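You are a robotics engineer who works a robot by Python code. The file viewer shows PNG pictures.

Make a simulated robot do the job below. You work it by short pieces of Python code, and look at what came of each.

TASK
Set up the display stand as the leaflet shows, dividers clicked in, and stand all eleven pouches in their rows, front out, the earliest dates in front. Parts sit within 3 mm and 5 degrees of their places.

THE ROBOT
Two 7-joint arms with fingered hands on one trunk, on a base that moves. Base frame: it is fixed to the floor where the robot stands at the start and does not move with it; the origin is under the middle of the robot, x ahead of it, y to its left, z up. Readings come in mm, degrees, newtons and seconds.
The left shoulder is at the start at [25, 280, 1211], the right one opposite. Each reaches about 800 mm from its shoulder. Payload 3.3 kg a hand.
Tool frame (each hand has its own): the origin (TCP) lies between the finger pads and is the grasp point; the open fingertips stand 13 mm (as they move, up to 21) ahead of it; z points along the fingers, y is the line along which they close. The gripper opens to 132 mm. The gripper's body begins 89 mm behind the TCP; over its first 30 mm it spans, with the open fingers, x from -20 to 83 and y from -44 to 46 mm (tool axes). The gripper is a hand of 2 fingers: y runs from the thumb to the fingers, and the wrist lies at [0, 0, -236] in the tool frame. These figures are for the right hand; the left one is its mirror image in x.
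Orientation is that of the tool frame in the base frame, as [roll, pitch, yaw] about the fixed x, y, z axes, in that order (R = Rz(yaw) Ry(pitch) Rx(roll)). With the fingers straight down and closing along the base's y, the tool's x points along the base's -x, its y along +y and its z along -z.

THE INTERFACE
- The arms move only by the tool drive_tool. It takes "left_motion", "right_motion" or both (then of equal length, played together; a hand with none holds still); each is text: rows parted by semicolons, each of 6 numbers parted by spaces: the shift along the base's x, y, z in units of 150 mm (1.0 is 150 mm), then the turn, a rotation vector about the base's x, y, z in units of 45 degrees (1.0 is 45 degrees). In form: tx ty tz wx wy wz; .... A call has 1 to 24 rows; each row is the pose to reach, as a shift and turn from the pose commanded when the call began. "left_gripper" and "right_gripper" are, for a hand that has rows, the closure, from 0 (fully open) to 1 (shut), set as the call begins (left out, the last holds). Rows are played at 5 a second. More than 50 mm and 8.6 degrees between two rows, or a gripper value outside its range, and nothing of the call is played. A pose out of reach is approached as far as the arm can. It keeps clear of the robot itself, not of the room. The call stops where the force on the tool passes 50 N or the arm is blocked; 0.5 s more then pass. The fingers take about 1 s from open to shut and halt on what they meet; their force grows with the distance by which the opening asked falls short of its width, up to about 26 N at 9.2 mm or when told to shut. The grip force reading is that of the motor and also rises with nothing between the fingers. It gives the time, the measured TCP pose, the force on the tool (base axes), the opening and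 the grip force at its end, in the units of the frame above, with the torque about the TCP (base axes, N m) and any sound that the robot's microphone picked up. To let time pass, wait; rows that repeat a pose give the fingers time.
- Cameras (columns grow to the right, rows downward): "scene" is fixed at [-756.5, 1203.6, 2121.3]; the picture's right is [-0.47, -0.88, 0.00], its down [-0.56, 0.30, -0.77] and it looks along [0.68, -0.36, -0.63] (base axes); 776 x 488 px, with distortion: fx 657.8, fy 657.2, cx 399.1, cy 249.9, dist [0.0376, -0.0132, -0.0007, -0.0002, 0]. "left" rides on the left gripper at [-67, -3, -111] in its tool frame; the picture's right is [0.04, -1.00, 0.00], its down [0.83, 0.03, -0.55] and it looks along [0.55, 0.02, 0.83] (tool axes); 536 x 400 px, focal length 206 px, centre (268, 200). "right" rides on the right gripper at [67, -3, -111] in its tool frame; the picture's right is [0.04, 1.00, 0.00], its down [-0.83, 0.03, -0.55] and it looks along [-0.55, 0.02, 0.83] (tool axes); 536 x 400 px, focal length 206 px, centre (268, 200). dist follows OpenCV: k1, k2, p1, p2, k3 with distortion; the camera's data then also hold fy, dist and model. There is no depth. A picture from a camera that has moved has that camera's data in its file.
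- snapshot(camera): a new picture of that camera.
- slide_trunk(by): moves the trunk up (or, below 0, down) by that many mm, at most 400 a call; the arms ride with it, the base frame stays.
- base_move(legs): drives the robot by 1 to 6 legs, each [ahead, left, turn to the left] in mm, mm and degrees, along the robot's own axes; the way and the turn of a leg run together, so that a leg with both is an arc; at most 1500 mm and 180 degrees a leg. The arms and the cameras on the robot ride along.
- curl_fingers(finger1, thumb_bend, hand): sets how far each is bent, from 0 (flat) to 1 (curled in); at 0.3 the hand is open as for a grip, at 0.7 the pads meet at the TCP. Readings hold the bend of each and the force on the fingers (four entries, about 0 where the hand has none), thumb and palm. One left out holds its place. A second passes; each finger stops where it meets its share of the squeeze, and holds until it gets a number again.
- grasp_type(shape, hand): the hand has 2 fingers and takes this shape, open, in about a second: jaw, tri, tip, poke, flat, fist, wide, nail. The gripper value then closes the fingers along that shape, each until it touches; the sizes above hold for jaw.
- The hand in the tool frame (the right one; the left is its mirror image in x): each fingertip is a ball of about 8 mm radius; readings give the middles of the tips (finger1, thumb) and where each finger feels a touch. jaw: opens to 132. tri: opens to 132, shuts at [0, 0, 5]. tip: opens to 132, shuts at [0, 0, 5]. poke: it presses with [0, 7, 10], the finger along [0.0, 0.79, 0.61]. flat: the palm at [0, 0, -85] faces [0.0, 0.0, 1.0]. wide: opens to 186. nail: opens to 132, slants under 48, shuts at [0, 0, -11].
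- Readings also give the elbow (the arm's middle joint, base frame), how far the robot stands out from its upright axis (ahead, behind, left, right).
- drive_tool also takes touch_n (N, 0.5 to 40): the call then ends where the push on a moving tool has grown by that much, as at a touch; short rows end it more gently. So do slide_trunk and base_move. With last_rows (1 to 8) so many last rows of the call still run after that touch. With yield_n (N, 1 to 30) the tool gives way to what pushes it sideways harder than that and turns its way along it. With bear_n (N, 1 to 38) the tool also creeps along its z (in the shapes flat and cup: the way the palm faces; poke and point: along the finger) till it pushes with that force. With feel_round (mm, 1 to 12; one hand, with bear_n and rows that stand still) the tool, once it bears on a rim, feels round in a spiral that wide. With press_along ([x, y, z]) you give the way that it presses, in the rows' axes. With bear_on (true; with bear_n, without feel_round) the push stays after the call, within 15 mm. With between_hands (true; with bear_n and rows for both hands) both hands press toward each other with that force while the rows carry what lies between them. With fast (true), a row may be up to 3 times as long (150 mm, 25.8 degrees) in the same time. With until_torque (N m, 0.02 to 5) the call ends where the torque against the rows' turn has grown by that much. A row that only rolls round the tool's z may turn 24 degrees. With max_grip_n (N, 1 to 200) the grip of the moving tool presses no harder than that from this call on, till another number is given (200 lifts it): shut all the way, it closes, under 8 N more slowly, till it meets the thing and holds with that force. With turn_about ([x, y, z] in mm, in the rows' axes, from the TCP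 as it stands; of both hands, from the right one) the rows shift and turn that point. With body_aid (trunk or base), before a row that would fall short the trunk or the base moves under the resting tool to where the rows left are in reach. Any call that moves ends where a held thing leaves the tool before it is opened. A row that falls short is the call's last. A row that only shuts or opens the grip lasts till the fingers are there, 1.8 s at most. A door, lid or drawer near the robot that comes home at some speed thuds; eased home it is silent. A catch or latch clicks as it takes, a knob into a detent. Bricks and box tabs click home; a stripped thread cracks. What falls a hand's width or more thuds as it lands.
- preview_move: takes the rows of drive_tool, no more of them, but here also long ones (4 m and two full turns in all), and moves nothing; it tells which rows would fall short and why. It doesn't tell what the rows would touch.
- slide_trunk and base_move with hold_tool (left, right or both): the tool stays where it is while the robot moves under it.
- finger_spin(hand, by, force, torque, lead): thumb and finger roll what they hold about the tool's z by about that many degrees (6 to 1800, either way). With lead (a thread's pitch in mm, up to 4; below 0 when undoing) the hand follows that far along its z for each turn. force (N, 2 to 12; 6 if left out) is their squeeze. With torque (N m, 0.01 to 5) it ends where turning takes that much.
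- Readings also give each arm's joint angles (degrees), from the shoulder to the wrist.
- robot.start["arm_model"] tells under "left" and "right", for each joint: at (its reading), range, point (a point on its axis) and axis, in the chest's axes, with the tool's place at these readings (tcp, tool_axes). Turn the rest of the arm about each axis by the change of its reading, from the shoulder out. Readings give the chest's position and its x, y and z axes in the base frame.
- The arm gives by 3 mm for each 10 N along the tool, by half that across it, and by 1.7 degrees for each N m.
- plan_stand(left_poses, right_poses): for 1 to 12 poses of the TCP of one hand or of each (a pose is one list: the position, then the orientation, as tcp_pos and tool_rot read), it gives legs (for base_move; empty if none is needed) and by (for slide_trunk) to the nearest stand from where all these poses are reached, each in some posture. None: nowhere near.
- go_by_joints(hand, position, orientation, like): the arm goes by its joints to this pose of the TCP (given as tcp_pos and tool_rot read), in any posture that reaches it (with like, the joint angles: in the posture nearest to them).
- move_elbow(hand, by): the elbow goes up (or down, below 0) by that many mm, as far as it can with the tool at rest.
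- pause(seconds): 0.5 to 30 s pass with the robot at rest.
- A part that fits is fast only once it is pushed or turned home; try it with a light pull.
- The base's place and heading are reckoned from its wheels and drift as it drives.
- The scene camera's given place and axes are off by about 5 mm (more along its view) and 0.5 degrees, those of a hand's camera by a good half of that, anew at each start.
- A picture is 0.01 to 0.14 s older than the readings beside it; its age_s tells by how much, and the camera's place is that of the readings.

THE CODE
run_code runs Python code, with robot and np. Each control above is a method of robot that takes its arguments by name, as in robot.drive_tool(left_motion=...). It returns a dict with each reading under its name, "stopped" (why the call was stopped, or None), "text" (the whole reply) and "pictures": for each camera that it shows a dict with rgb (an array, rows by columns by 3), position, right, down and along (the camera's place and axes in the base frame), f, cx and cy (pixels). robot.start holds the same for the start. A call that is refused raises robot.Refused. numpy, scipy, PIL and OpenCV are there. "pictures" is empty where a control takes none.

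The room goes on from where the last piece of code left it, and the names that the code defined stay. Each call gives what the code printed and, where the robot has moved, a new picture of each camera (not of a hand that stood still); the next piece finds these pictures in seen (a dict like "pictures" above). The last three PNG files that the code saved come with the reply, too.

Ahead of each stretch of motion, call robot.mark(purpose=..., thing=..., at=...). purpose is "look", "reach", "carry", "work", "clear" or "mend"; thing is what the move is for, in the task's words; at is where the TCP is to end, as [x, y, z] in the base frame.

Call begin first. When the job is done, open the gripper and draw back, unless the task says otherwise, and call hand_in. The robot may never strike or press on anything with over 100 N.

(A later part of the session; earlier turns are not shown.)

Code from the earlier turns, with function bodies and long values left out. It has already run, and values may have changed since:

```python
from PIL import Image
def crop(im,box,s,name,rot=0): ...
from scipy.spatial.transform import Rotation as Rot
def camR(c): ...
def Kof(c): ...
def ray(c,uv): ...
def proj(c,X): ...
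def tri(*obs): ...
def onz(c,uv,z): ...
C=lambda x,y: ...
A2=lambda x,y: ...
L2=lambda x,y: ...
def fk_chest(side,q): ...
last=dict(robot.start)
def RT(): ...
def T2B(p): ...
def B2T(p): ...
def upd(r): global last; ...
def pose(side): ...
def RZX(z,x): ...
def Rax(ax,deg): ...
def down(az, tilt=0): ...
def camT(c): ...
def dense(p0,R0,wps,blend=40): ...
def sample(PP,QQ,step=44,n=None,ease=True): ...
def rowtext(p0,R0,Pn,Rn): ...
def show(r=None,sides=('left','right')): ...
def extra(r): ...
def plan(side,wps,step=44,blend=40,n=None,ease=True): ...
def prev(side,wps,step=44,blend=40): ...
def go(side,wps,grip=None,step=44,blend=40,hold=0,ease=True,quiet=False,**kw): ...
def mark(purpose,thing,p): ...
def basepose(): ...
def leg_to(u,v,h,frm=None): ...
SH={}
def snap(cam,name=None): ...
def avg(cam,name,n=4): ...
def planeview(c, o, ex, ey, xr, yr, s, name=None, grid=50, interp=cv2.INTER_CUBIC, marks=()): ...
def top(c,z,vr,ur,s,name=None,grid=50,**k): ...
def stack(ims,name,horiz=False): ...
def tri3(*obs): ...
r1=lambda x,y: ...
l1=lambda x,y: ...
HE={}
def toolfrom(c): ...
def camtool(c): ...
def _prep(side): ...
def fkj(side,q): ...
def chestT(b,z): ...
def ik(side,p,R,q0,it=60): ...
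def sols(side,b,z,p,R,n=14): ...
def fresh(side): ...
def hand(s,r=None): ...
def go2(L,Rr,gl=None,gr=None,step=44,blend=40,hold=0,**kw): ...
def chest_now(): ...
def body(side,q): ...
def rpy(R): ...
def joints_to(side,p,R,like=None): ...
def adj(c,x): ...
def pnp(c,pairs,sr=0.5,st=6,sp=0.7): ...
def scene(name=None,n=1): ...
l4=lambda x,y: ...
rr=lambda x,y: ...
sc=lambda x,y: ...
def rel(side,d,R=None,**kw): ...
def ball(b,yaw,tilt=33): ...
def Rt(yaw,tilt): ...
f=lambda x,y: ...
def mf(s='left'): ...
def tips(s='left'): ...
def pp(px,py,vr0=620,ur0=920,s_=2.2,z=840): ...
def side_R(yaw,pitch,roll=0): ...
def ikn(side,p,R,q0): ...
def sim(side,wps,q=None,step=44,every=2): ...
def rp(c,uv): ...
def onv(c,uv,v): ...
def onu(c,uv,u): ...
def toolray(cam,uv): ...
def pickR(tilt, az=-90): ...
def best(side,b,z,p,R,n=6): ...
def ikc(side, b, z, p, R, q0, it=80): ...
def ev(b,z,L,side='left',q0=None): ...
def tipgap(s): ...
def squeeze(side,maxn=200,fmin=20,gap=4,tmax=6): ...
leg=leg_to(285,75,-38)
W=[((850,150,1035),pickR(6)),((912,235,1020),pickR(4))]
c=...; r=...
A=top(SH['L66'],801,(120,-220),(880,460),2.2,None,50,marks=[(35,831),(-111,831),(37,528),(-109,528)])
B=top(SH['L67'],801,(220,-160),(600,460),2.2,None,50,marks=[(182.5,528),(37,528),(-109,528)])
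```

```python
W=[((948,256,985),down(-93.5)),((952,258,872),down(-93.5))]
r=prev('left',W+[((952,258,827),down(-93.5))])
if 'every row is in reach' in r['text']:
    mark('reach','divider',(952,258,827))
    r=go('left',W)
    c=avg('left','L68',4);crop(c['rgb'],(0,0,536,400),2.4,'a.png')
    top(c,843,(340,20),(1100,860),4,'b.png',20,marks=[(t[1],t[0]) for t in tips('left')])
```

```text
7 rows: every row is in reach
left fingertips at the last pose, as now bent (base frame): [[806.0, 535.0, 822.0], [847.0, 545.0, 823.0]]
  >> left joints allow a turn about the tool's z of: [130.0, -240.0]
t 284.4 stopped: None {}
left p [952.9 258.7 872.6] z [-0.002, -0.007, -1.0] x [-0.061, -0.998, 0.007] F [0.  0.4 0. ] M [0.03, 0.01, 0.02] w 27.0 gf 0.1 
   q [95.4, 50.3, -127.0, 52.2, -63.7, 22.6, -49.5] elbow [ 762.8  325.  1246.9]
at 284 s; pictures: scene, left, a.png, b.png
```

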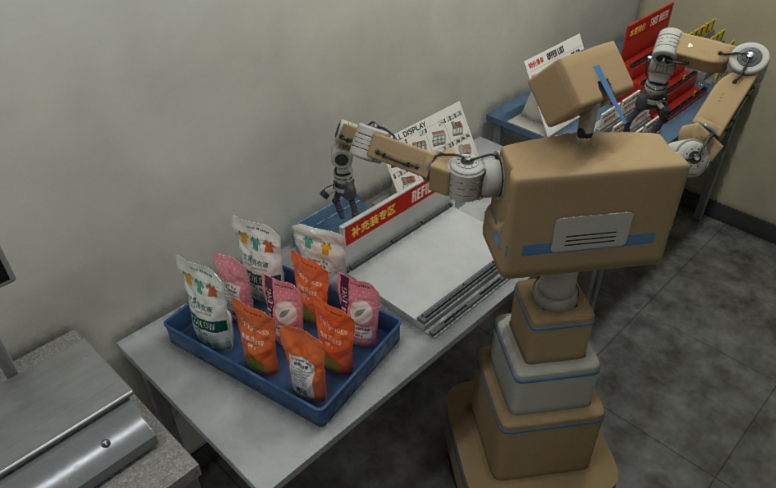

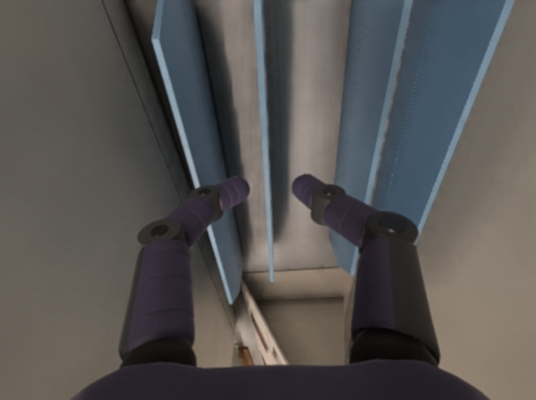

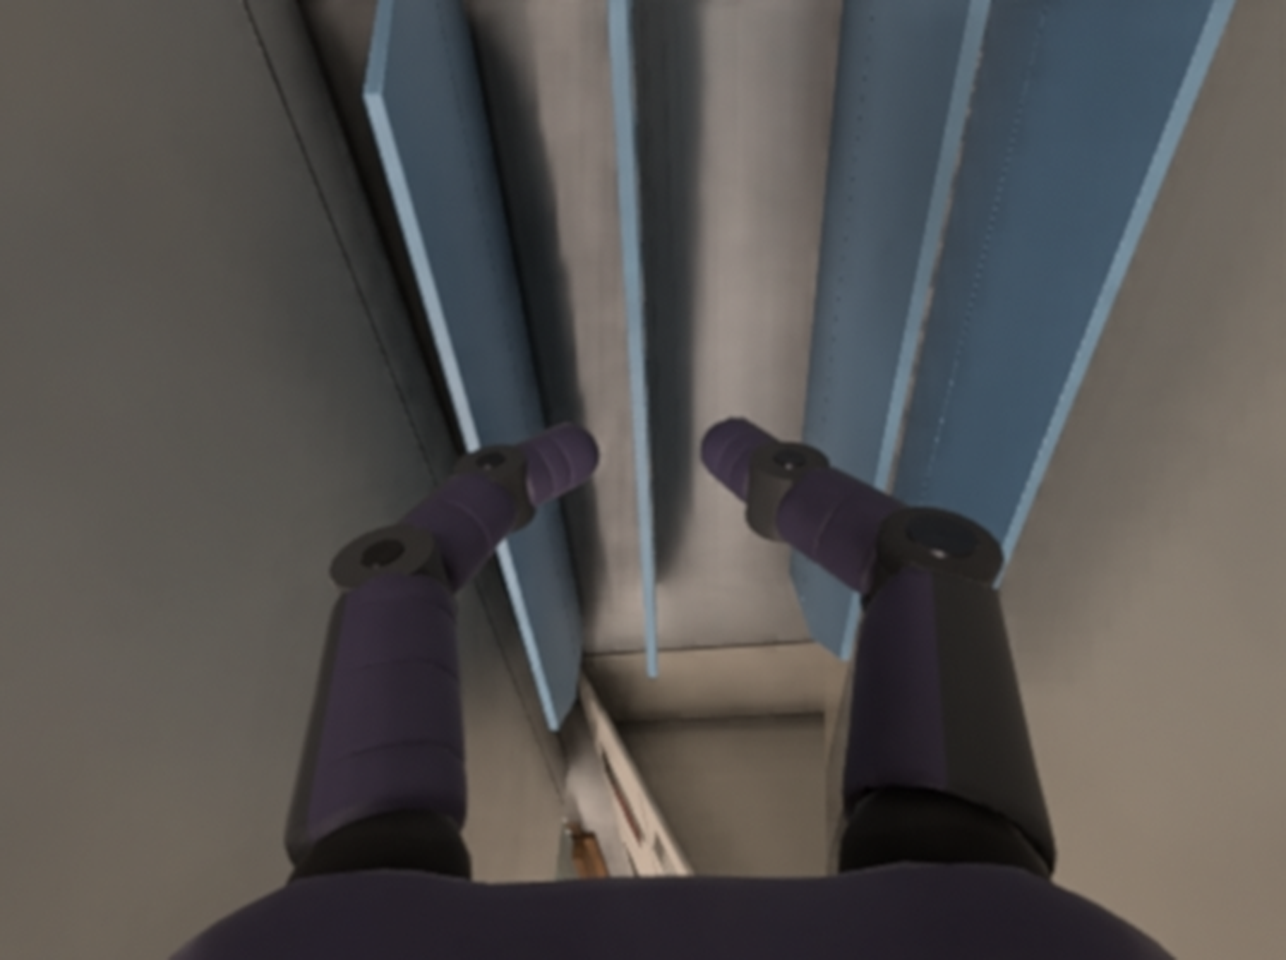

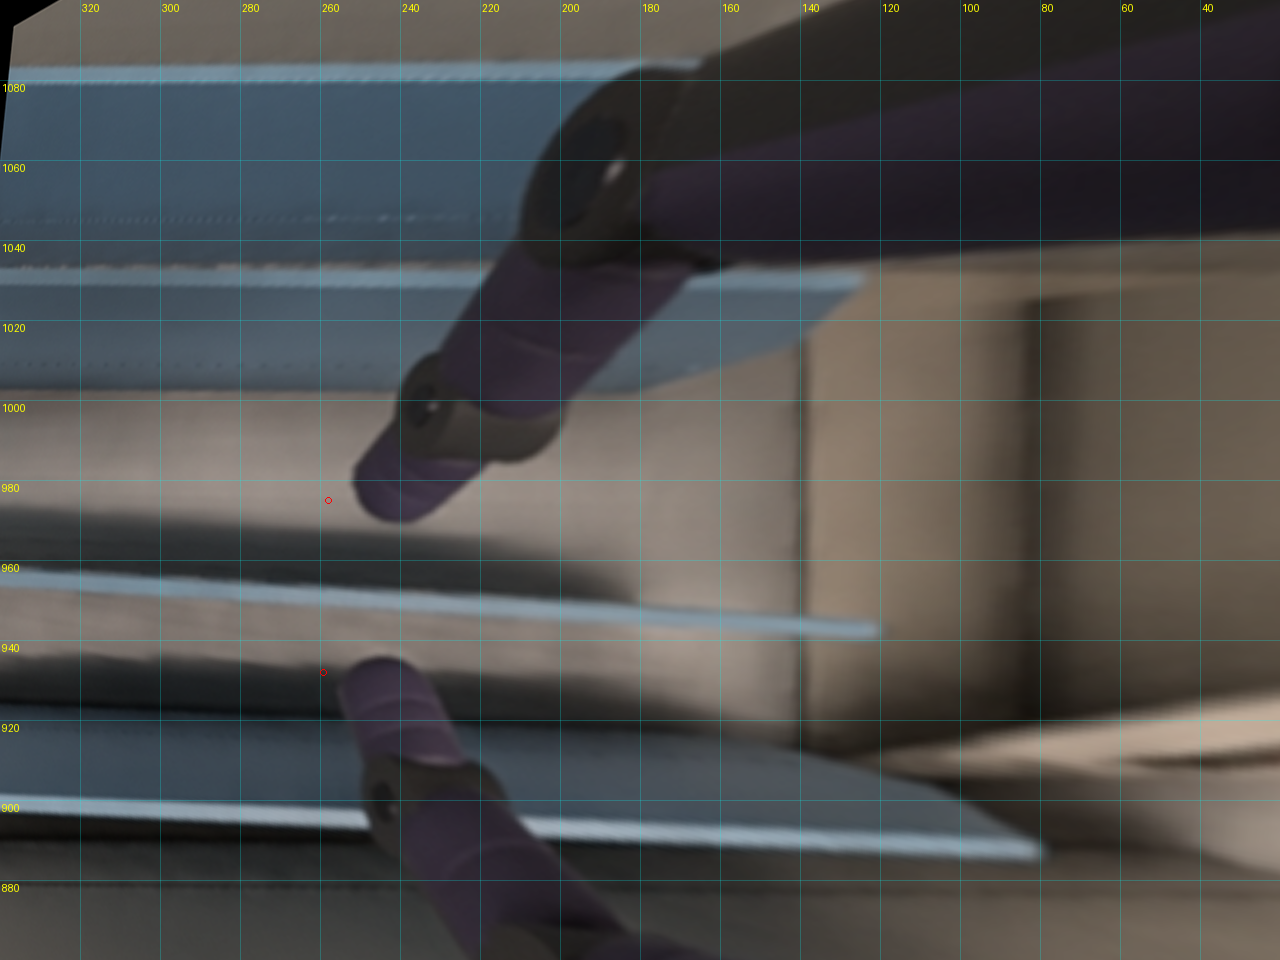

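```python
r=go('left',[((950.5,251,826),down(-93.4))],step=25)
squeeze('left',gap=8)
c=avg('left','L69',2);crop(c['rgb'],(0,0,536,400),2,'a.png')
W=[((950,251,1042),pickR(6,-93.4)),((790,215,1042),pickR(6,-85)),((715,215,960),down(-60)),((672,290,905),down(-20)),((668,363,885),down(0))]
prev('left',W);sim('left',W,every=3)
```

```text
>> left joints allow a turn about the tool's z of: [140.0, -260.0]
t 285.2 stopped: None {}
left p [950.  251.2 824.9] z [0.002, -0.0, -1.0] x [-0.059, -0.998, 0.0] F [-0.6 -0.5  0.8] M [0.0, 0.0, 0.01] w 27.0 gf 0.0 
   q [87.0, 47.1, -125.6, 48.3, -57.5, 22.1, -47.1] elbow [ 759.8  308.7 1215.8]
  287.2 gap -2.8 gf 25.2 [0.71, 0.69] [-0.1 -0.1  0.1]
[[0.4, 5.9, 3.8], [-0.1, -7.3, 2.9]] [array([944.2, 251.6, 821.5]), array([957.4, 251.3, 822.4])]
21 rows: left hand would fall short: row 16, 17, 18, 19, 20, 21 (row 16: joint 3, 4 at its end (1 is at the shoulder); short by 19.0 mm and 7.0 degrees; another posture of the arm reaches the last pose; with body_aid the robot looks for a place from which the rows are in reach)
left fingertips at the last pose, as now bent (base frame): [[525.0, 545.0, 881.0], [521.0, 558.0, 882.0]]
0 [950. 252. 851.] [91, 49, -125, 52, -60, 20, -47] wr [ 946.  252. 1088.] el [ 763.  317. 1233.]
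3 [950. 251. 982.] [114, 56, -124, 66, -78, 14, -47] wr [ 932.  251. 1218.] el [ 751.  354. 1305.]
6 [ 866.  232. 1042.] [138, 61, -134, 101, -83, 14, -18] wr [ 841.  232. 1277.] el [ 720.  401. 1350.]
9 [ 758.  215. 1007.] [138, 64, -133, 131, -79, 12, 24] wr [ 744.  214. 1243.] el [ 717.  413. 1342.]
12 [707. 229. 950.] [130, 68, -136, 140, -74, 2, 52] wr [ 707.  229. 1186.] el [ 722.  421. 1312.]
14 no ik [691. 257. 929.]
15 no ik [683. 271. 919.]
16 no ik [676. 286. 909.]
17 no ik [671. 307. 901.]
18 no ik [670. 333. 893.]
20 [668. 363. 885.] [103, 109, -117, 140, -83, -14, 69] wr [ 668.  363. 1121.] el [ 596.  546. 1221.]
at 287 s; pictures: scene, left, a.png
```

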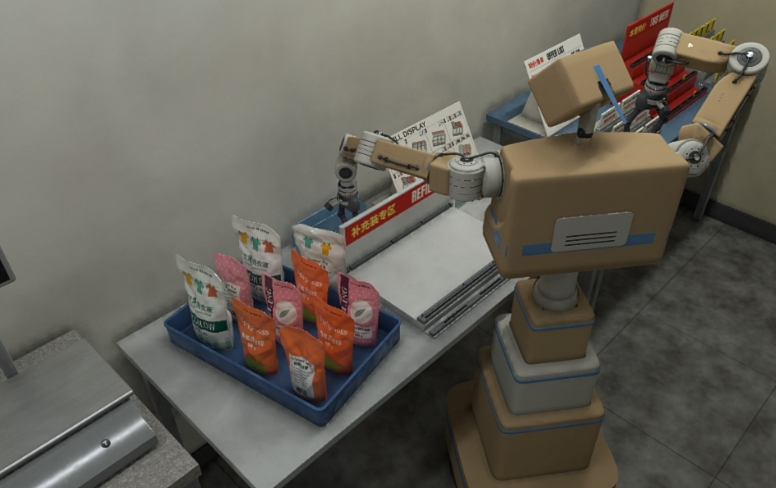

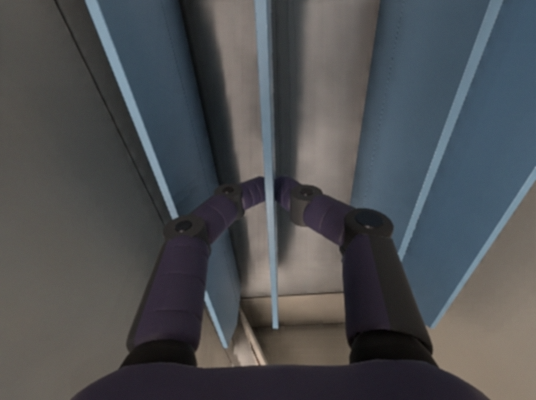

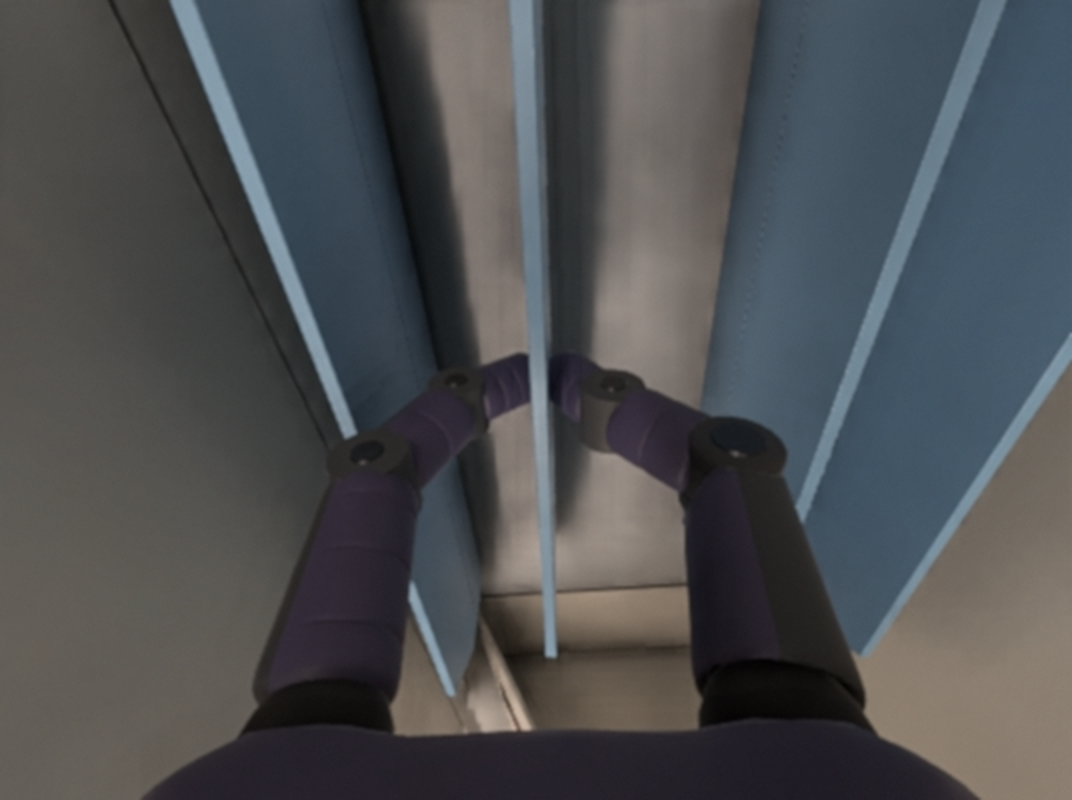

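```python
mark('carry','divider',(670,366,880))
r=upd(robot.slide_trunk(by=60));extra(r);show(r,('left',))
W=[((950,251,1042),pickR(5,-93.4)),((795,215,1042),pickR(5,-85)),((730,225,945),down(-62)),((690,300,890),down(-30)),((668,366,880),down(0))]
r=prev('left',W);sim('left',W,every=2)
c=avg('left','L70',2);crop(c['rgb'],(0,0,536,400),2,'a.png')
```

```text
t 288.5 stopped: None {}
left p [950.8 250.4 885.1] z [0.002, -0.0, -1.0] x [-0.059, -0.998, 0.0] F [ 0.3 -0.5 -0.7] M [0.04, -0.03, -0.01] w 2.6 gf 26.1 
   q [80.7, 46.8, -109.2, 40.6, -67.0, 14.9, -57.7] elbow [ 759.   307.2 1259.8]
20 rows: every row is in reach
left fingertips at the last pose, as now bent (base frame): [[523.0, 549.0, 876.0], [519.0, 562.0, 877.0]]
0 [951. 251. 911.] [84, 49, -109, 44, -70, 13, -57] wr [ 947.  251. 1147.] el [ 760.  313. 1272.]
2 [950. 251. 996.] [97, 56, -105, 58, -81, 6, -53] wr [ 935.  251. 1231.] el [ 755.  348. 1318.]
4 [ 898.  239. 1042.] [115, 63, -118, 87, -83, 7, -30] wr [ 877.  239. 1277.] el [ 738.  390. 1357.]
6 [ 815.  220. 1040.] [121, 67, -121, 115, -83, 5, -3] wr [ 795.  220. 1275.] el [ 727.  411. 1362.]
8 [760. 220. 990.] [114, 68, -122, 126, -77, -1, 20] wr [ 750.  219. 1226.] el [ 730.  413. 1342.]
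10 [726. 234. 940.] [105, 70, -126, 128, -70, -9, 34] wr [ 726.  234. 1176.] el [ 729.  420. 1319.]
12 [707. 267. 914.] [101, 77, -129, 130, -66, -16, 43] wr [ 707.  267. 1150.] el [ 712.  449. 1303.]
14 [690. 301. 892.] [97, 84, -132, 131, -62, -21, 49] wr [ 690.  301. 1128.] el [ 688.  479. 1291.]
16 [679. 333. 885.] [97, 93, -133, 131, -61, -23, 55] wr [ 679.  333. 1121.] el [ 656.  509. 1286.]
18 [670. 360. 881.] [96, 101, -132, 130, -61, -24, 59] wr [ 670.  360. 1117.] el [ 623.  532. 1282.]
19 [668. 366. 880.] [96, 102, -132, 130, -61, -24, 60] wr [ 668.  366. 1116.] el [ 616.  536. 1281.]
at 289 s; pictures: scene, right, left, a.png
```

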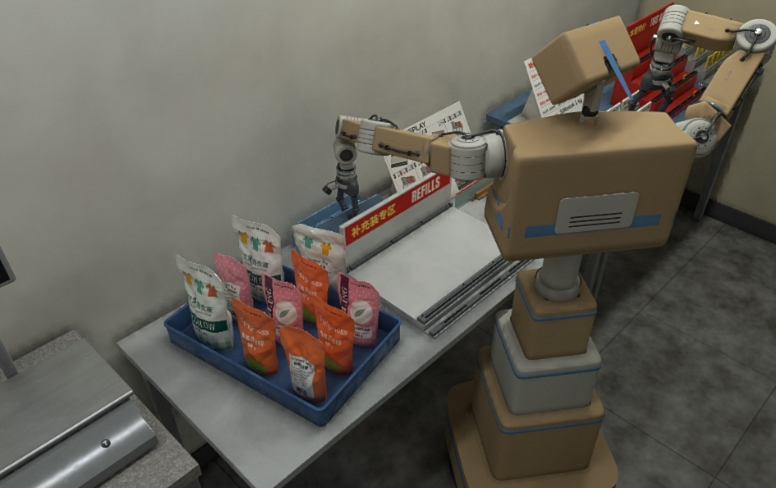

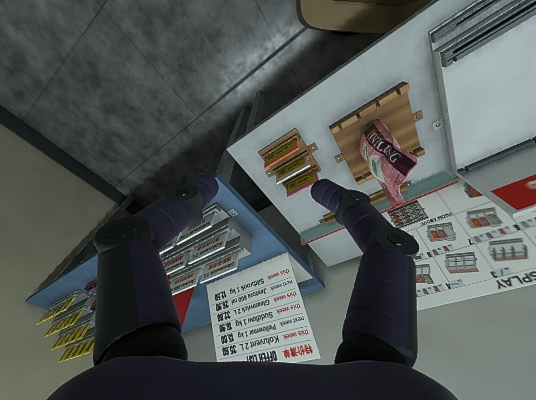

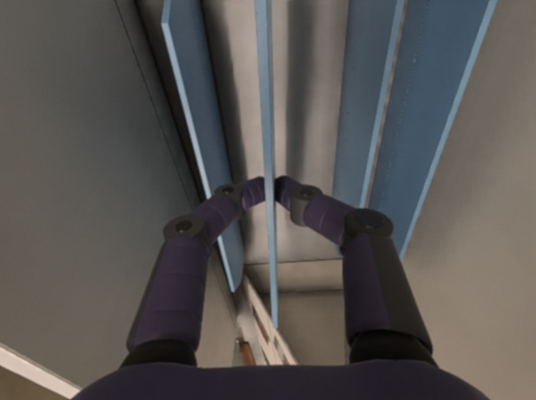

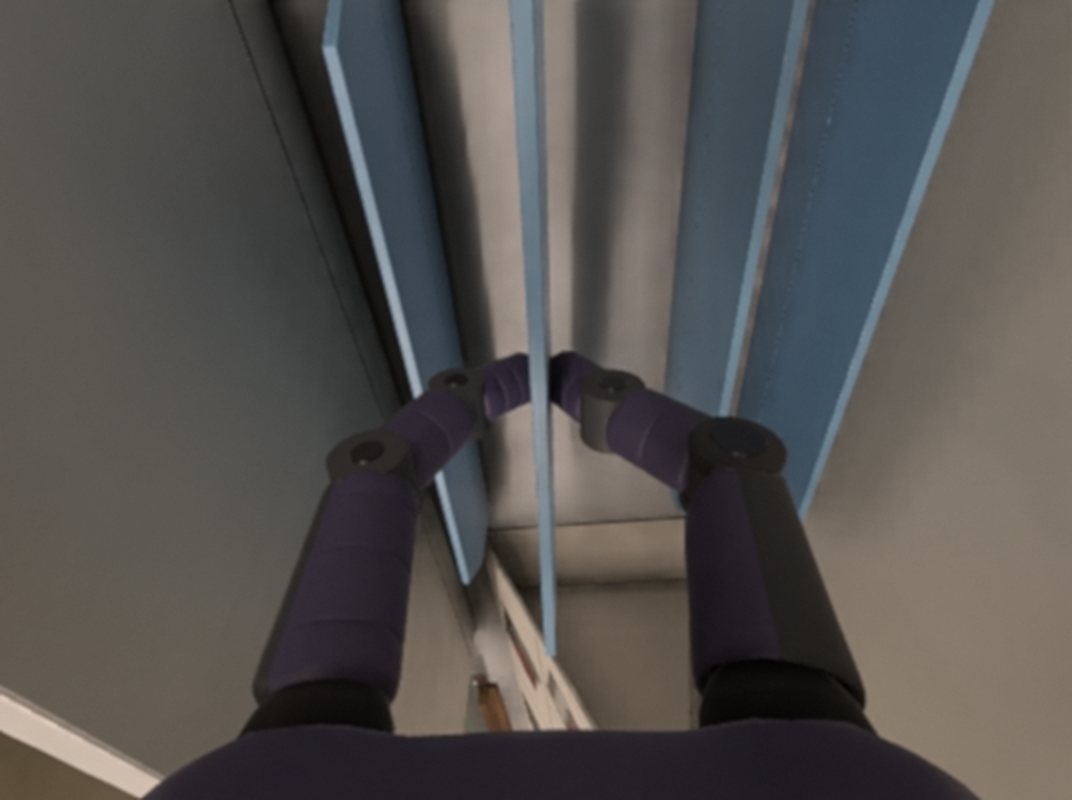

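```python
W=[((950,251,1045),pickR(5,-93.4)),((790,215,1045),pickR(5,-85)),((725,225,945),down(-62)),((683,300,890),down(-30)),((664,366,885),down(0))]
r=go('left',W)
c=avg('left','L71',4);crop(c['rgb'],(0,0,536,400),2.4,'a.png')
s=scene('S22',3);crop(s['rgb'],(300,170,520,370),5,'b.png')
```

```text
>> left joints allow a turn about the tool's z of: [230.0, -110.0]
t 293.5 stopped: None {}
left p [664.  366.9 884.9] z [-0.007, 0.002, -1.0] x [1.0, -0.002, -0.007] F [ 0.1 -1.3 -0.8] M [-0.0, -0.01, -0.02] w 2.8 gf 26.1 
   q [89.0, 102.2, -125.6, 132.3, -60.9, -23.5, 61.5] elbow [ 617.   536.  1289.5]
at 294 s; pictures: scene, left, a.png, b.png
```

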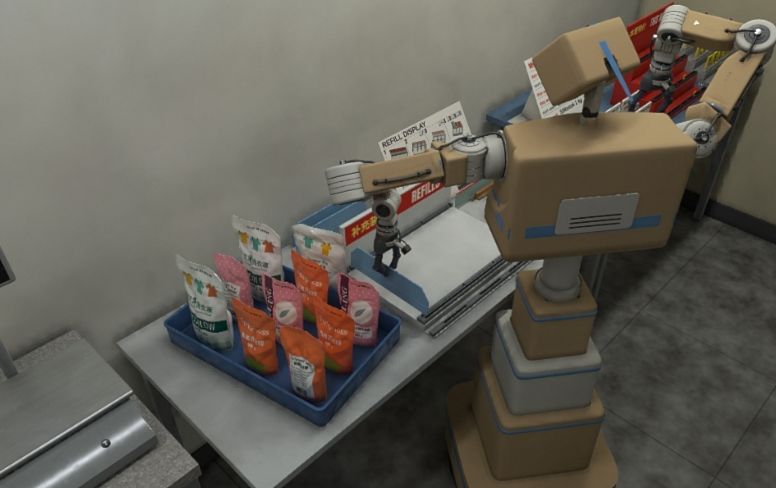

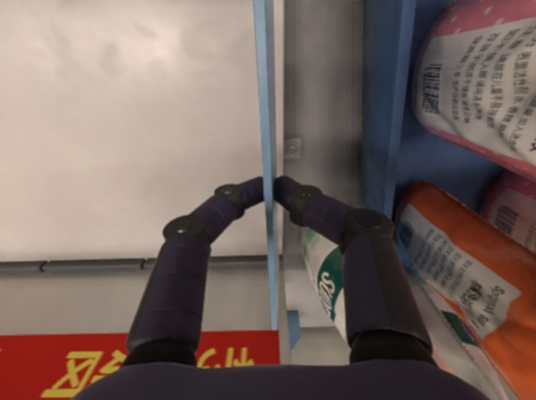

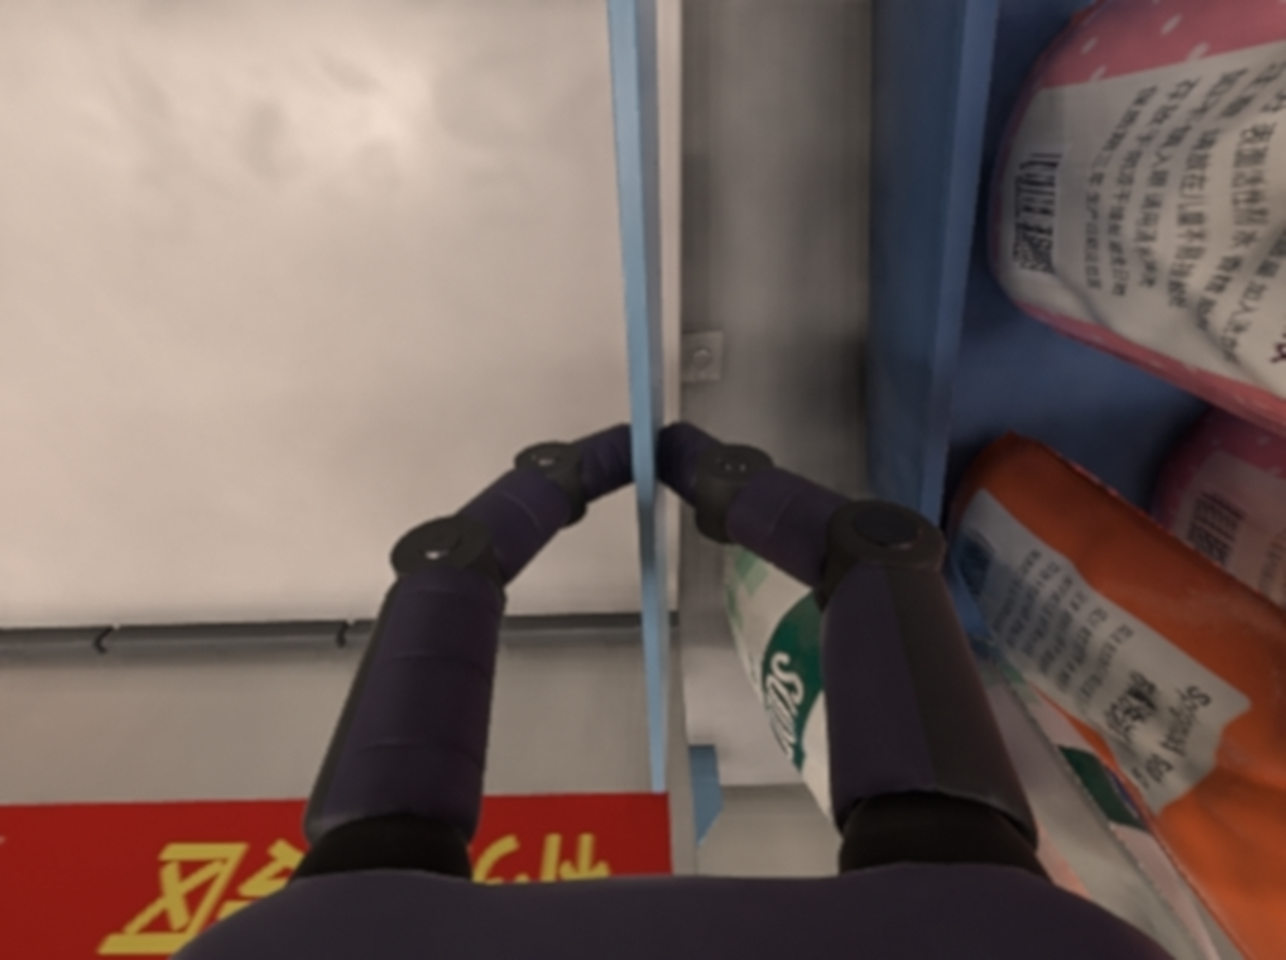

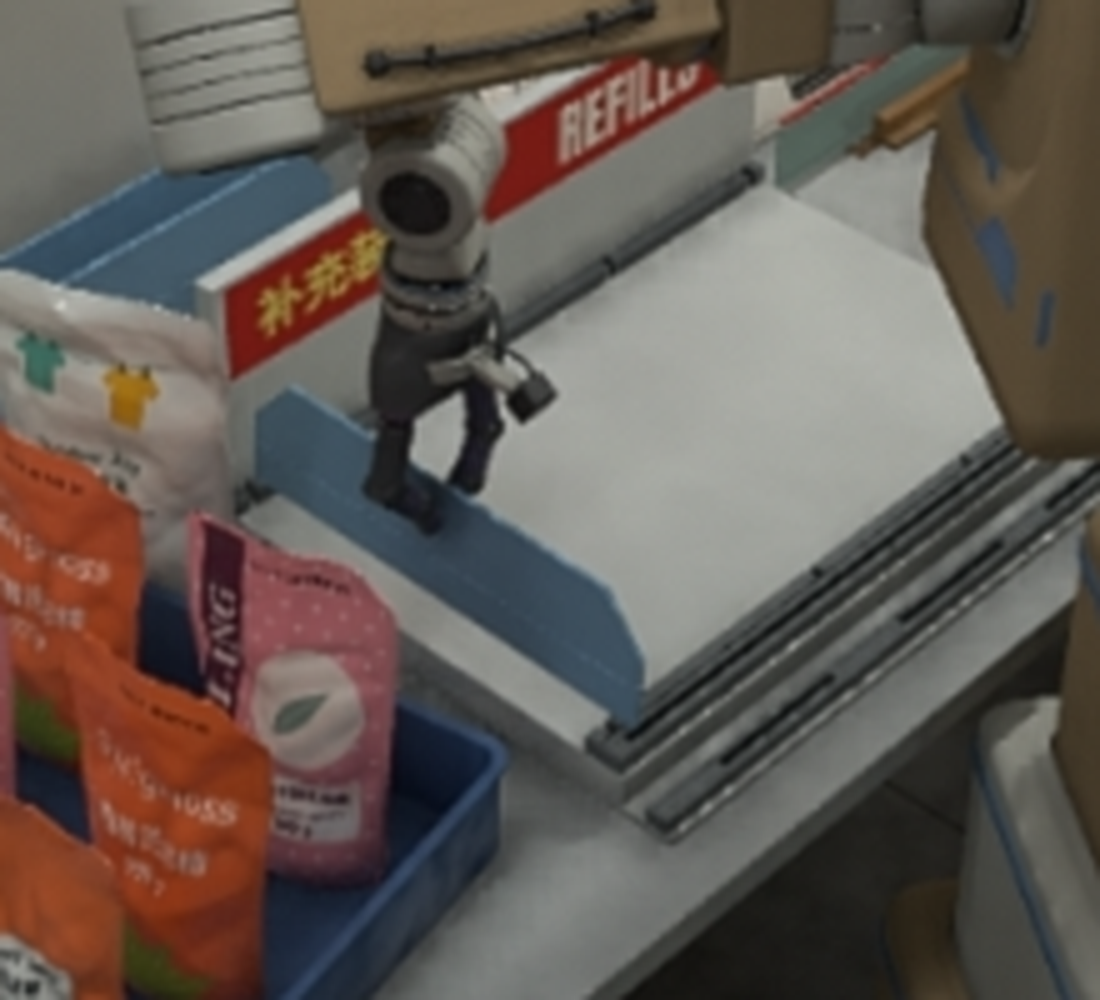

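```python
from scipy.ndimage import map_coordinates, gaussian_filter1d
def prof(c,p0,dirn,half,width_dir,w=6,step=0.25):
    # colour profile along dirn about p0, averaged along width_dir
    t=np.arange(-half,half+step,step);k=np.linspace(-w,w,9)
    X=np.array(p0,float)+t[:,None,None]*np.array(dirn,float)+k[None,:,None]*np.array(width_dir,float)
    q=proj(c,X.reshape(-1,3))
    out=np.stack([map_coordinates(c['rgb'][...,i].astype(float),[q[:,1],q[:,0]],order=3,mode='nearest') for i in range(3)],1).reshape(len(t),9,3).mean(1)
    return t,out
def edges(t,y,n=3,sig=1.5):
    g=gaussian_filter1d(y,sig,order=1);a=np.abs(g)
    ii=[i for i in range(1,len(a)-1) if a[i]>=a[i-1] and a[i]>a[i+1]];ii=sorted(ii,key=lambda i:-a[i])[:n]
    return sorted([(round(float(t[i]),2),round(float(g[i]),1)) for i in ii])
c=SH['L71'];p,R=pose('left')
def divline(c,ztop=-18,zbot=60,xs=(-70,-50,-30,30,60,90,115)):
    p,R=c['tool']
    for x in xs:
        t,o=prof(c,p+R@np.array([x,0,ztop]),R[:,1],9,R[:,0],4)
        print('x',x,'blue',edges(t,o[:,2]-o[:,0],2),'lum',edges(t,o.sum(1),3))
divline(c)
for u_ in (570,600,640,680,760,800,815):
    t,o=prof(c,(u_,383,790),(0,1,0),7,(1,0,0),4);print('deck edge',u_,edges(t,o.sum(1),1))
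stack([top(c,801,(400,0),(850,805),3.5,None,10),top(c,790,(400,340),(840,550),3.5,None,10).rotate(90,expand=True)],'a.png')
planeview(c,(835,0,0),(0,1,0),(0,0,1),(400,150),(930,780),4,'b.png',10)
```

```text
x -70 blue [(-3.0, 5.5), (3.75, -8.4)] lum [(-6.5, 45.0), (-3.25, -31.8), (0.0, 28.6)]
x -50 blue [(-3.0, 4.7), (3.75, -8.4)] lum [(-6.25, 45.5), (-3.25, -32.3), (-0.25, 21.2)]
x -30 blue [(-3.0, 4.0), (3.75, -8.3)] lum [(-6.25, 30.6), (-3.25, -16.9), (-0.25, 17.7)]
x 30 blue [(-3.0, 3.0), (3.75, -5.3)] lum [(-5.75, 32.0), (-3.0, -11.5), (3.75, 13.2)]
x 60 blue [(-0.5, 3.3), (4.0, -5.0)] lum [(-6.75, -10.8), (0.0, 7.2), (4.0, -13.5)]
x 90 blue [(-0.5, 3.3), (4.0, -4.5)] lum [(-8.25, -24.0), (-2.25, 11.7), (4.25, -5.7)]
x 115 blue [(-0.5, 3.7), (4.25, -4.3)] lum [(-8.5, 5.6), (-1.25, 8.2), (4.25, -9.5)]
deck edge 570 [(-2.5, -29.8)]
deck edge 600 [(-2.75, -26.7)]
deck edge 640 [(-3.0, -24.7)]
deck edge 680 [(-3.5, -14.4)]
deck edge 760 [(-3.75, -21.2)]
deck edge 800 [(-4.75, -17.3)]
deck edge 815 [(-5.25, -14.7)]
at 294 s; pictures: a.png, b.png
```

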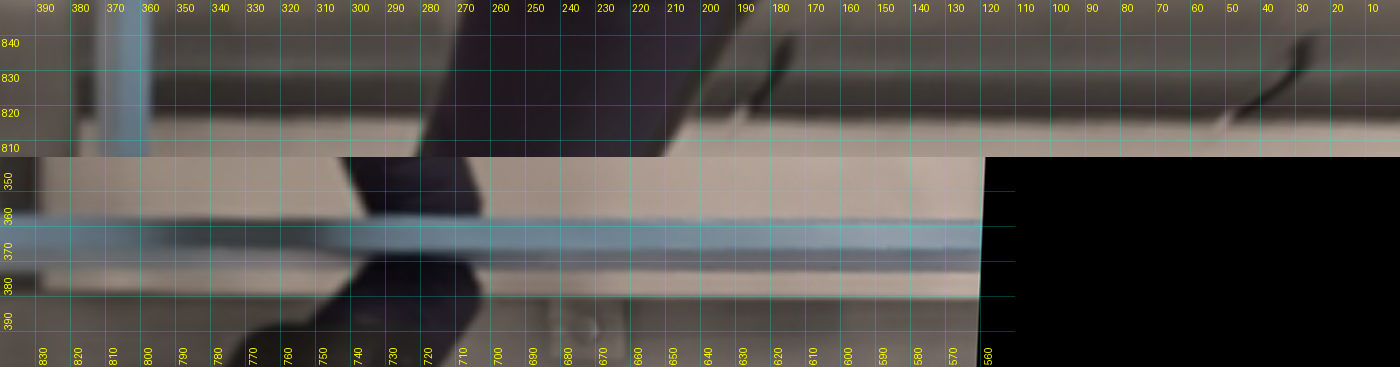

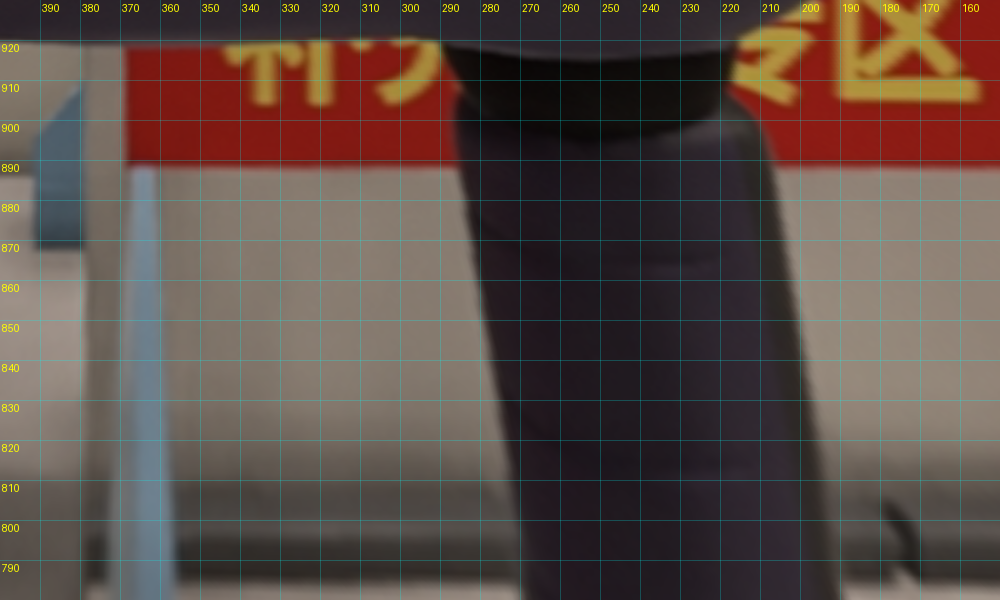

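```python
s=scene('S22',8)
planeview(s,(0,367,0),(1,0,0),(0,0,1),(860,480),(920,770),4,'a.png',10)
c=SH['L71'];p,R=c['tool']
d=ray(c,(657/2.4,792/2.4));dl=R.T@d;o=R.T@(c['position']-p);print('corner tool',o+dl*(-18-o[2])/dl[2],o)
print(HE['left'])
```

```text
corner tool [141.7   2.2 -18. ] [ -65.4   -1.  -110.8]
(array([ -67.4,   -4. , -110.7]), array([[ 0. ,  0.8,  0.6],
       [-1. ,  0. ,  0. ],
       [ 0. , -0.6,  0.8]]))
at 294 s; pictures: a.png
```

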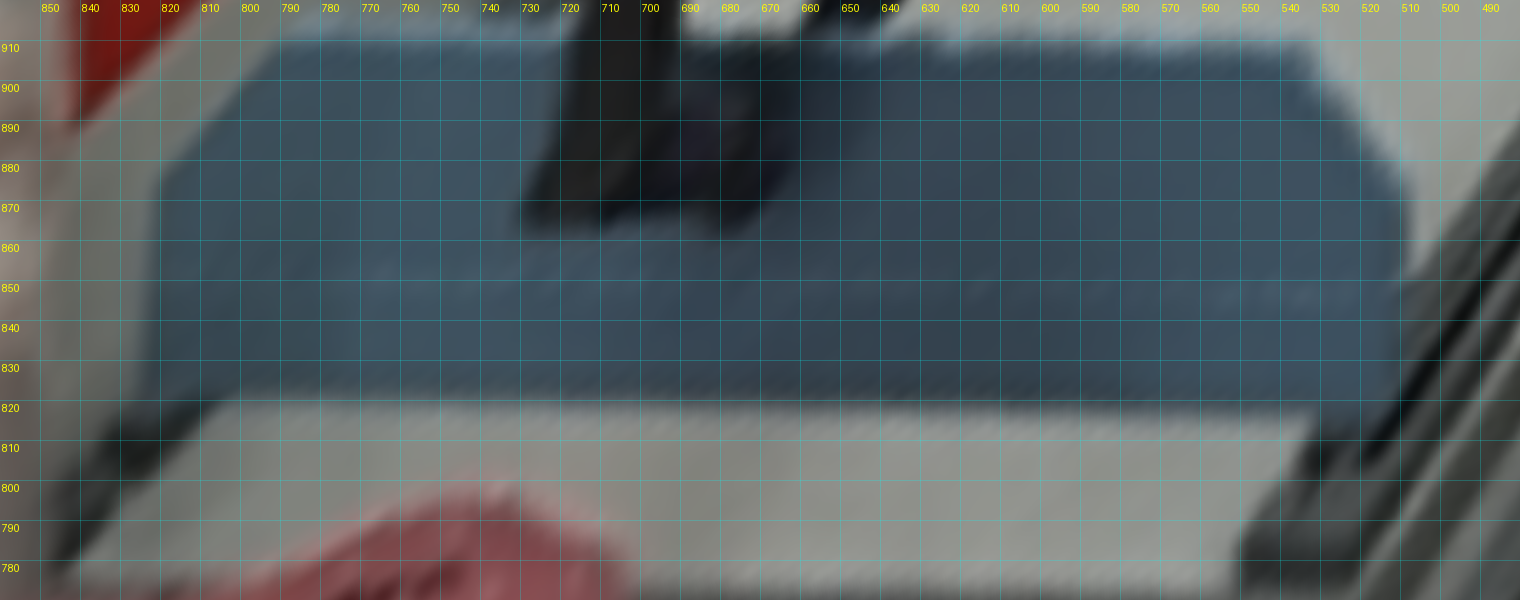

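```python
L67,L68,L69,L70,L71=[SH['L%d'%i] for i in range(67,72)]
print('d4 left top',tri((L67,(587/2.4,48/2.4)),(L68,(373/2.4,95/2.4)),(L70,(329/2,46/2))))
print('d4 right top',tri((L68,(554/2.4,730/2.4)),(L69,(451/2,695/2)),(L70,(466/2,583/2))))
print('d3 right top',tri((L68,(653/2.4,677/2.4)),(L69,(551/2,657/2))))
print('d2 right top',tri((L68,(846/2.4,660/2.4)),(L69,(775/2,655/2))))
print('d1 right top',tri((L67,(872/2.4,470/2.4)),(L69,(866/2,655/2))))
for c in (L67,L68,L69,L70,L71):
    pt,Rt_=toolfrom(c);print(np.round(pt-c['tool'][0],1),np.round(np.degrees(Rot.from_matrix(Rt_@c['tool'][1].T).as_rotvec()),2))
ims=[]
for c,uv in ((L68,(272,282)),(L69,(275,328)),(L71,(274,330))):
    ims.append(Image.fromarray(c['rgb']).crop((uv[0]-60,uv[1]-50,uv[0]+20,uv[1]+30)).resize((480,480),Image.LANCZOS))
stack(ims,'a.png',True)
```

```text
d4 left top (array([902.3, 340.2, 848.2]), array([0.6, 0.4, 0.6]))
d4 right top (array([891.1,  90.2, 848.2]), array([1.2, 0.7, 0.8]))
d3 right top (array([944.1, 133.7, 852.8]), array([0.2, 0.2]))
d2 right top (array([1018.3,  164.5,  870.6]), array([1.8, 1.8]))
d1 right top (array([1081.2,  108. ,  847. ]), array([0.9, 0.9]))
[-1.1 -1.2  1.6] [-0.1 -0.1 -0. ]
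[-1.7 -1.6  1. ] [-0.1  0.   0. ]
[-1.2 -1.7  0.7] [-0.1  0.  -0.1]
[-2.2 -1.4 -0.9] [-0.1 -0.1 -0.1]
[ 2.3 -3.1  0.3] [-0.1 -0.1  0. ]
at 294 s; pictures: a.png
```

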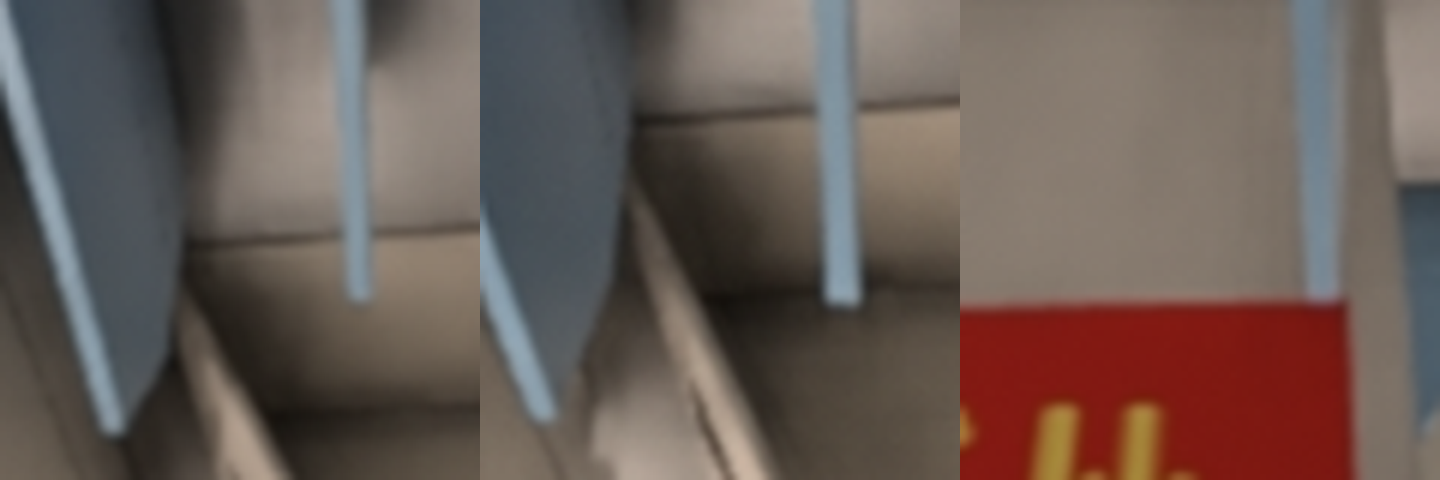

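```python
def drive(side,rows,**kw):
    # rows: list of (shift table frame, rotvec deg table frame)
    txt='; '.join(' '.join('%.5f'%x for x in np.r_[RT()@np.array(d,float)/150,RT()@np.array(w,float)/45]) for d,w in rows)
    r=upd(robot.drive_tool(**{side+'_motion':txt},**kw));extra(r);show(r,(side,));return r
def line(side,d,w=(0,0,0),n=4,**kw):
    return drive(side,[(np.array(d,float)*(i+1)/n,np.array(w,float)*(i+1)/n) for i in range(n)],**kw)
mark('work','divider',(682,365,846))
# roll -3 deg about u moves the bottom edge (57 below) by -3 mm in v
r=line('left',(11,-4.5+3.0,-12),(-3,0,-0.35),n=3)
r=line('left',(14,0,0),n=12,touch_n=2)
c=avg('left','L72',4);s=scene('S23',6)
planeview(s,(0,367,0),(1,0,0),(0,0,1),(860,480),(920,770),4,'a.png',10)
```

```text
>> left joints allow a turn about the tool's z of: [220.0, -110.0]
t 294.5 stopped: None {}
left p [674.9 364.4 872.3] z [-0.002, -0.049, -0.999] x [1.0, -0.01, -0.002] F [ 0.1  0.7 -0.8] M [0.02, 0.02, -0.01] w 2.8 gf 25.7 
   q [82.4, 102.2, -122.9, 128.1, -52.5, -20.7, 54.6] elbow [ 617.7  536.2 1291.2]
  >> left joints allow a turn about the tool's z of: [220.0, -110.0]
  >> stopped in row 11 (left hand): the force on the tool changed by as much as was asked; the commanded pose now lies on the row's line, as far along as the tool got
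t 297.3 stopped: stopped in row 11 (left hand): the force on the tool changed by as much as was asked; the commanded pose now lies on the row's line, as far along as the tool got {}
left p [684.6 365.  873.2] z [-0.002, -0.049, -0.999] x [1.0, -0.012, -0.002] F [-0.4 -0.9 -1.3] M [0.01, 0.04, 0.03] w 2.7 gf 25.8 
   q [82.5, 101.5, -121.8, 126.4, -53.2, -19.2, 54.2] elbow [ 622.6  536.8 1290.1]
at 297 s; pictures: scene, left, a.png
```

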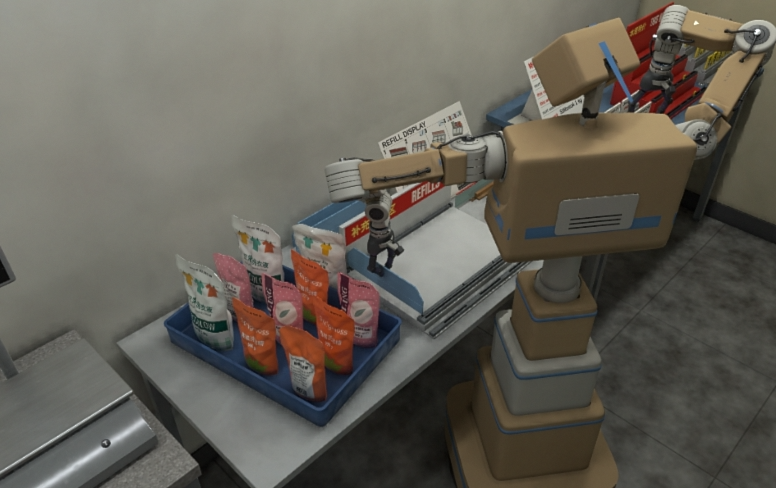

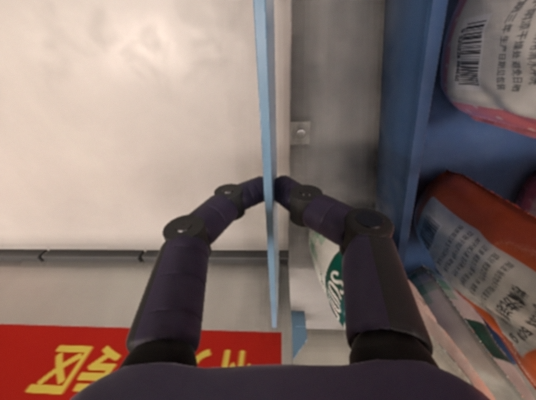

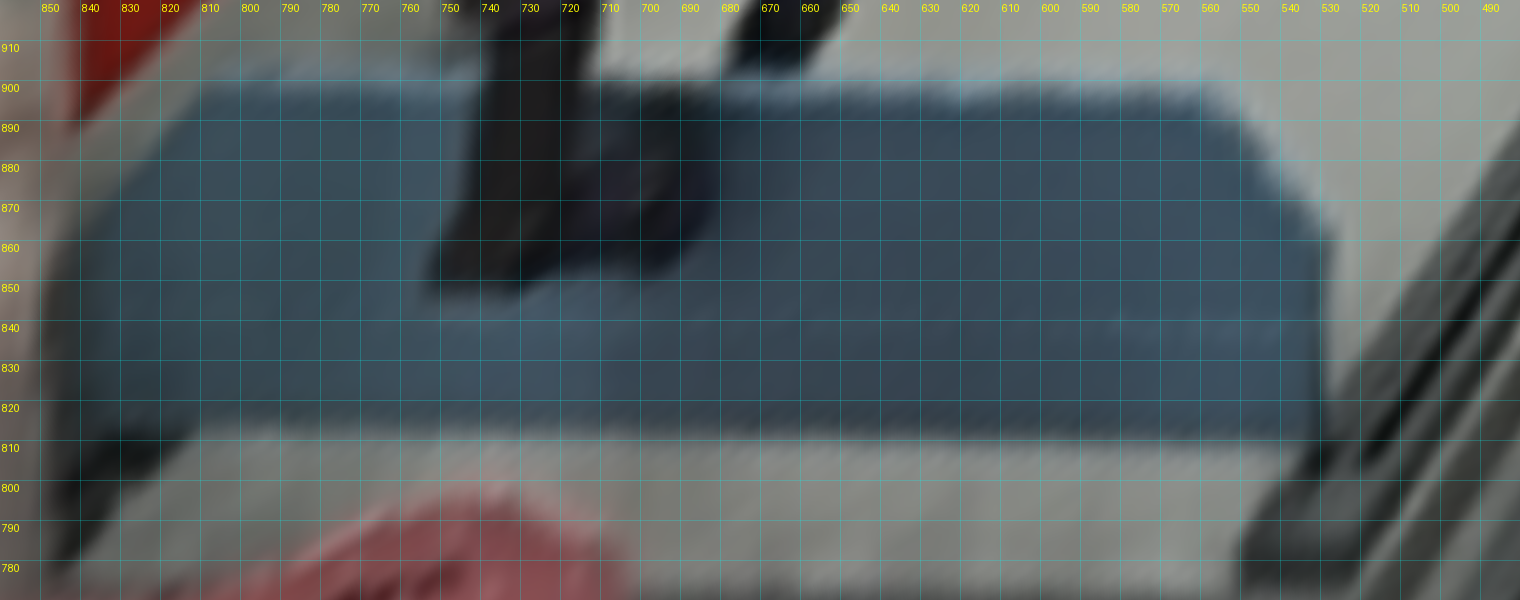

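```python
def divfit(c,ztop=-23,zbot=56.5,verbose=False):
    # returns world points of the plate's top centre line and bottom centre line (tool x=-50 and +100)
    p,R=c['tool'];o=R.T@(c['position']-p);rows=[]
    for x in (-62,-50,-38,-26,30,45,60,75,90,105):
        t,oo=prof(c,p+R@np.array([x,0,ztop]),R[:,1],11,R[:,0],4,0.125)
        b=edges(t,oo[:,2]-oo[:,0],2,3);l=edges(t,oo.sum(1),4,3);rows.append((x,b,l))
        if verbose: print(x,'blue',b,'lum',l)
    return rows,o
c=SH['L72'];rows,o=divfit(c,verbose=True);print('cam in tool',o)
for u_ in (600,640,670,770,800,815):
    t,oo=prof(c,(u_,381,794),(0,1,0),6,(1,0,0),4,0.125);print('deck edge',u_,edges(t,oo.sum(1),1,3))
crop(c['rgb'],(230,0,320,340),5,'a.png')
```

```text
-62 blue [(-3.88, 2.5), (2.5, -4.5)] lum [(-9.5, 15.2), (-3.88, -13.5), (-1.12, 12.9), (2.62, 7.5)]
-50 blue [(-3.88, 2.4), (2.5, -4.6)] lum [(-9.5, 15.1), (-3.88, -12.8), (-1.25, 11.4), (2.5, 6.1)]
-38 blue [(-3.88, 2.3), (2.5, -4.5)] lum [(-9.62, 10.7), (-3.88, -9.3), (-1.25, 9.2), (2.62, 7.2)]
-26 blue [(-3.75, 2.2), (2.62, -4.3)] lum [(-9.75, 8.9), (-5.25, 2.7), (-3.88, -10.0), (-1.25, 11.8)]
30 blue [(-1.38, 1.7), (2.88, -2.4)] lum [(-10.25, -5.5), (-4.25, 10.7), (-1.0, 4.0), (2.88, -13.1)]
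45 blue [(-1.25, 1.8), (2.88, -2.4)] lum [(-10.25, -10.5), (-4.12, 12.4), (-1.0, 5.0), (2.88, -13.7)]
60 blue [(-1.12, 1.8), (2.88, -2.4)] lum [(-10.5, -11.2), (-3.5, 11.8), (-1.0, 3.9), (2.88, -7.7)]
75 blue [(-1.12, 1.8), (2.88, -2.4)] lum [(-10.62, -4.3), (-3.25, 12.9), (-0.62, 2.4), (2.88, -7.8)]
90 blue [(-1.0, 1.6), (2.88, -2.2)] lum [(-8.38, -0.7), (-6.25, -1.2), (-2.88, 9.8), (2.75, -6.4)]
105 blue [(-1.12, 1.9), (2.88, -2.1)] lum [(-5.75, -1.1), (-1.62, 7.1), (2.88, -6.2), (8.62, 0.7)]
cam in tool [ -66.5   -1.6 -111. ]
deck edge 600 [(0.0, -10.9)]
deck edge 640 [(-0.5, -8.1)]
deck edge 670 [(-1.25, -5.0)]
deck edge 770 [(-0.88, -8.0)]
deck edge 800 [(-2.12, -4.7)]
deck edge 815 [(-2.38, -2.9)]
at 297 s; pictures: a.png
```

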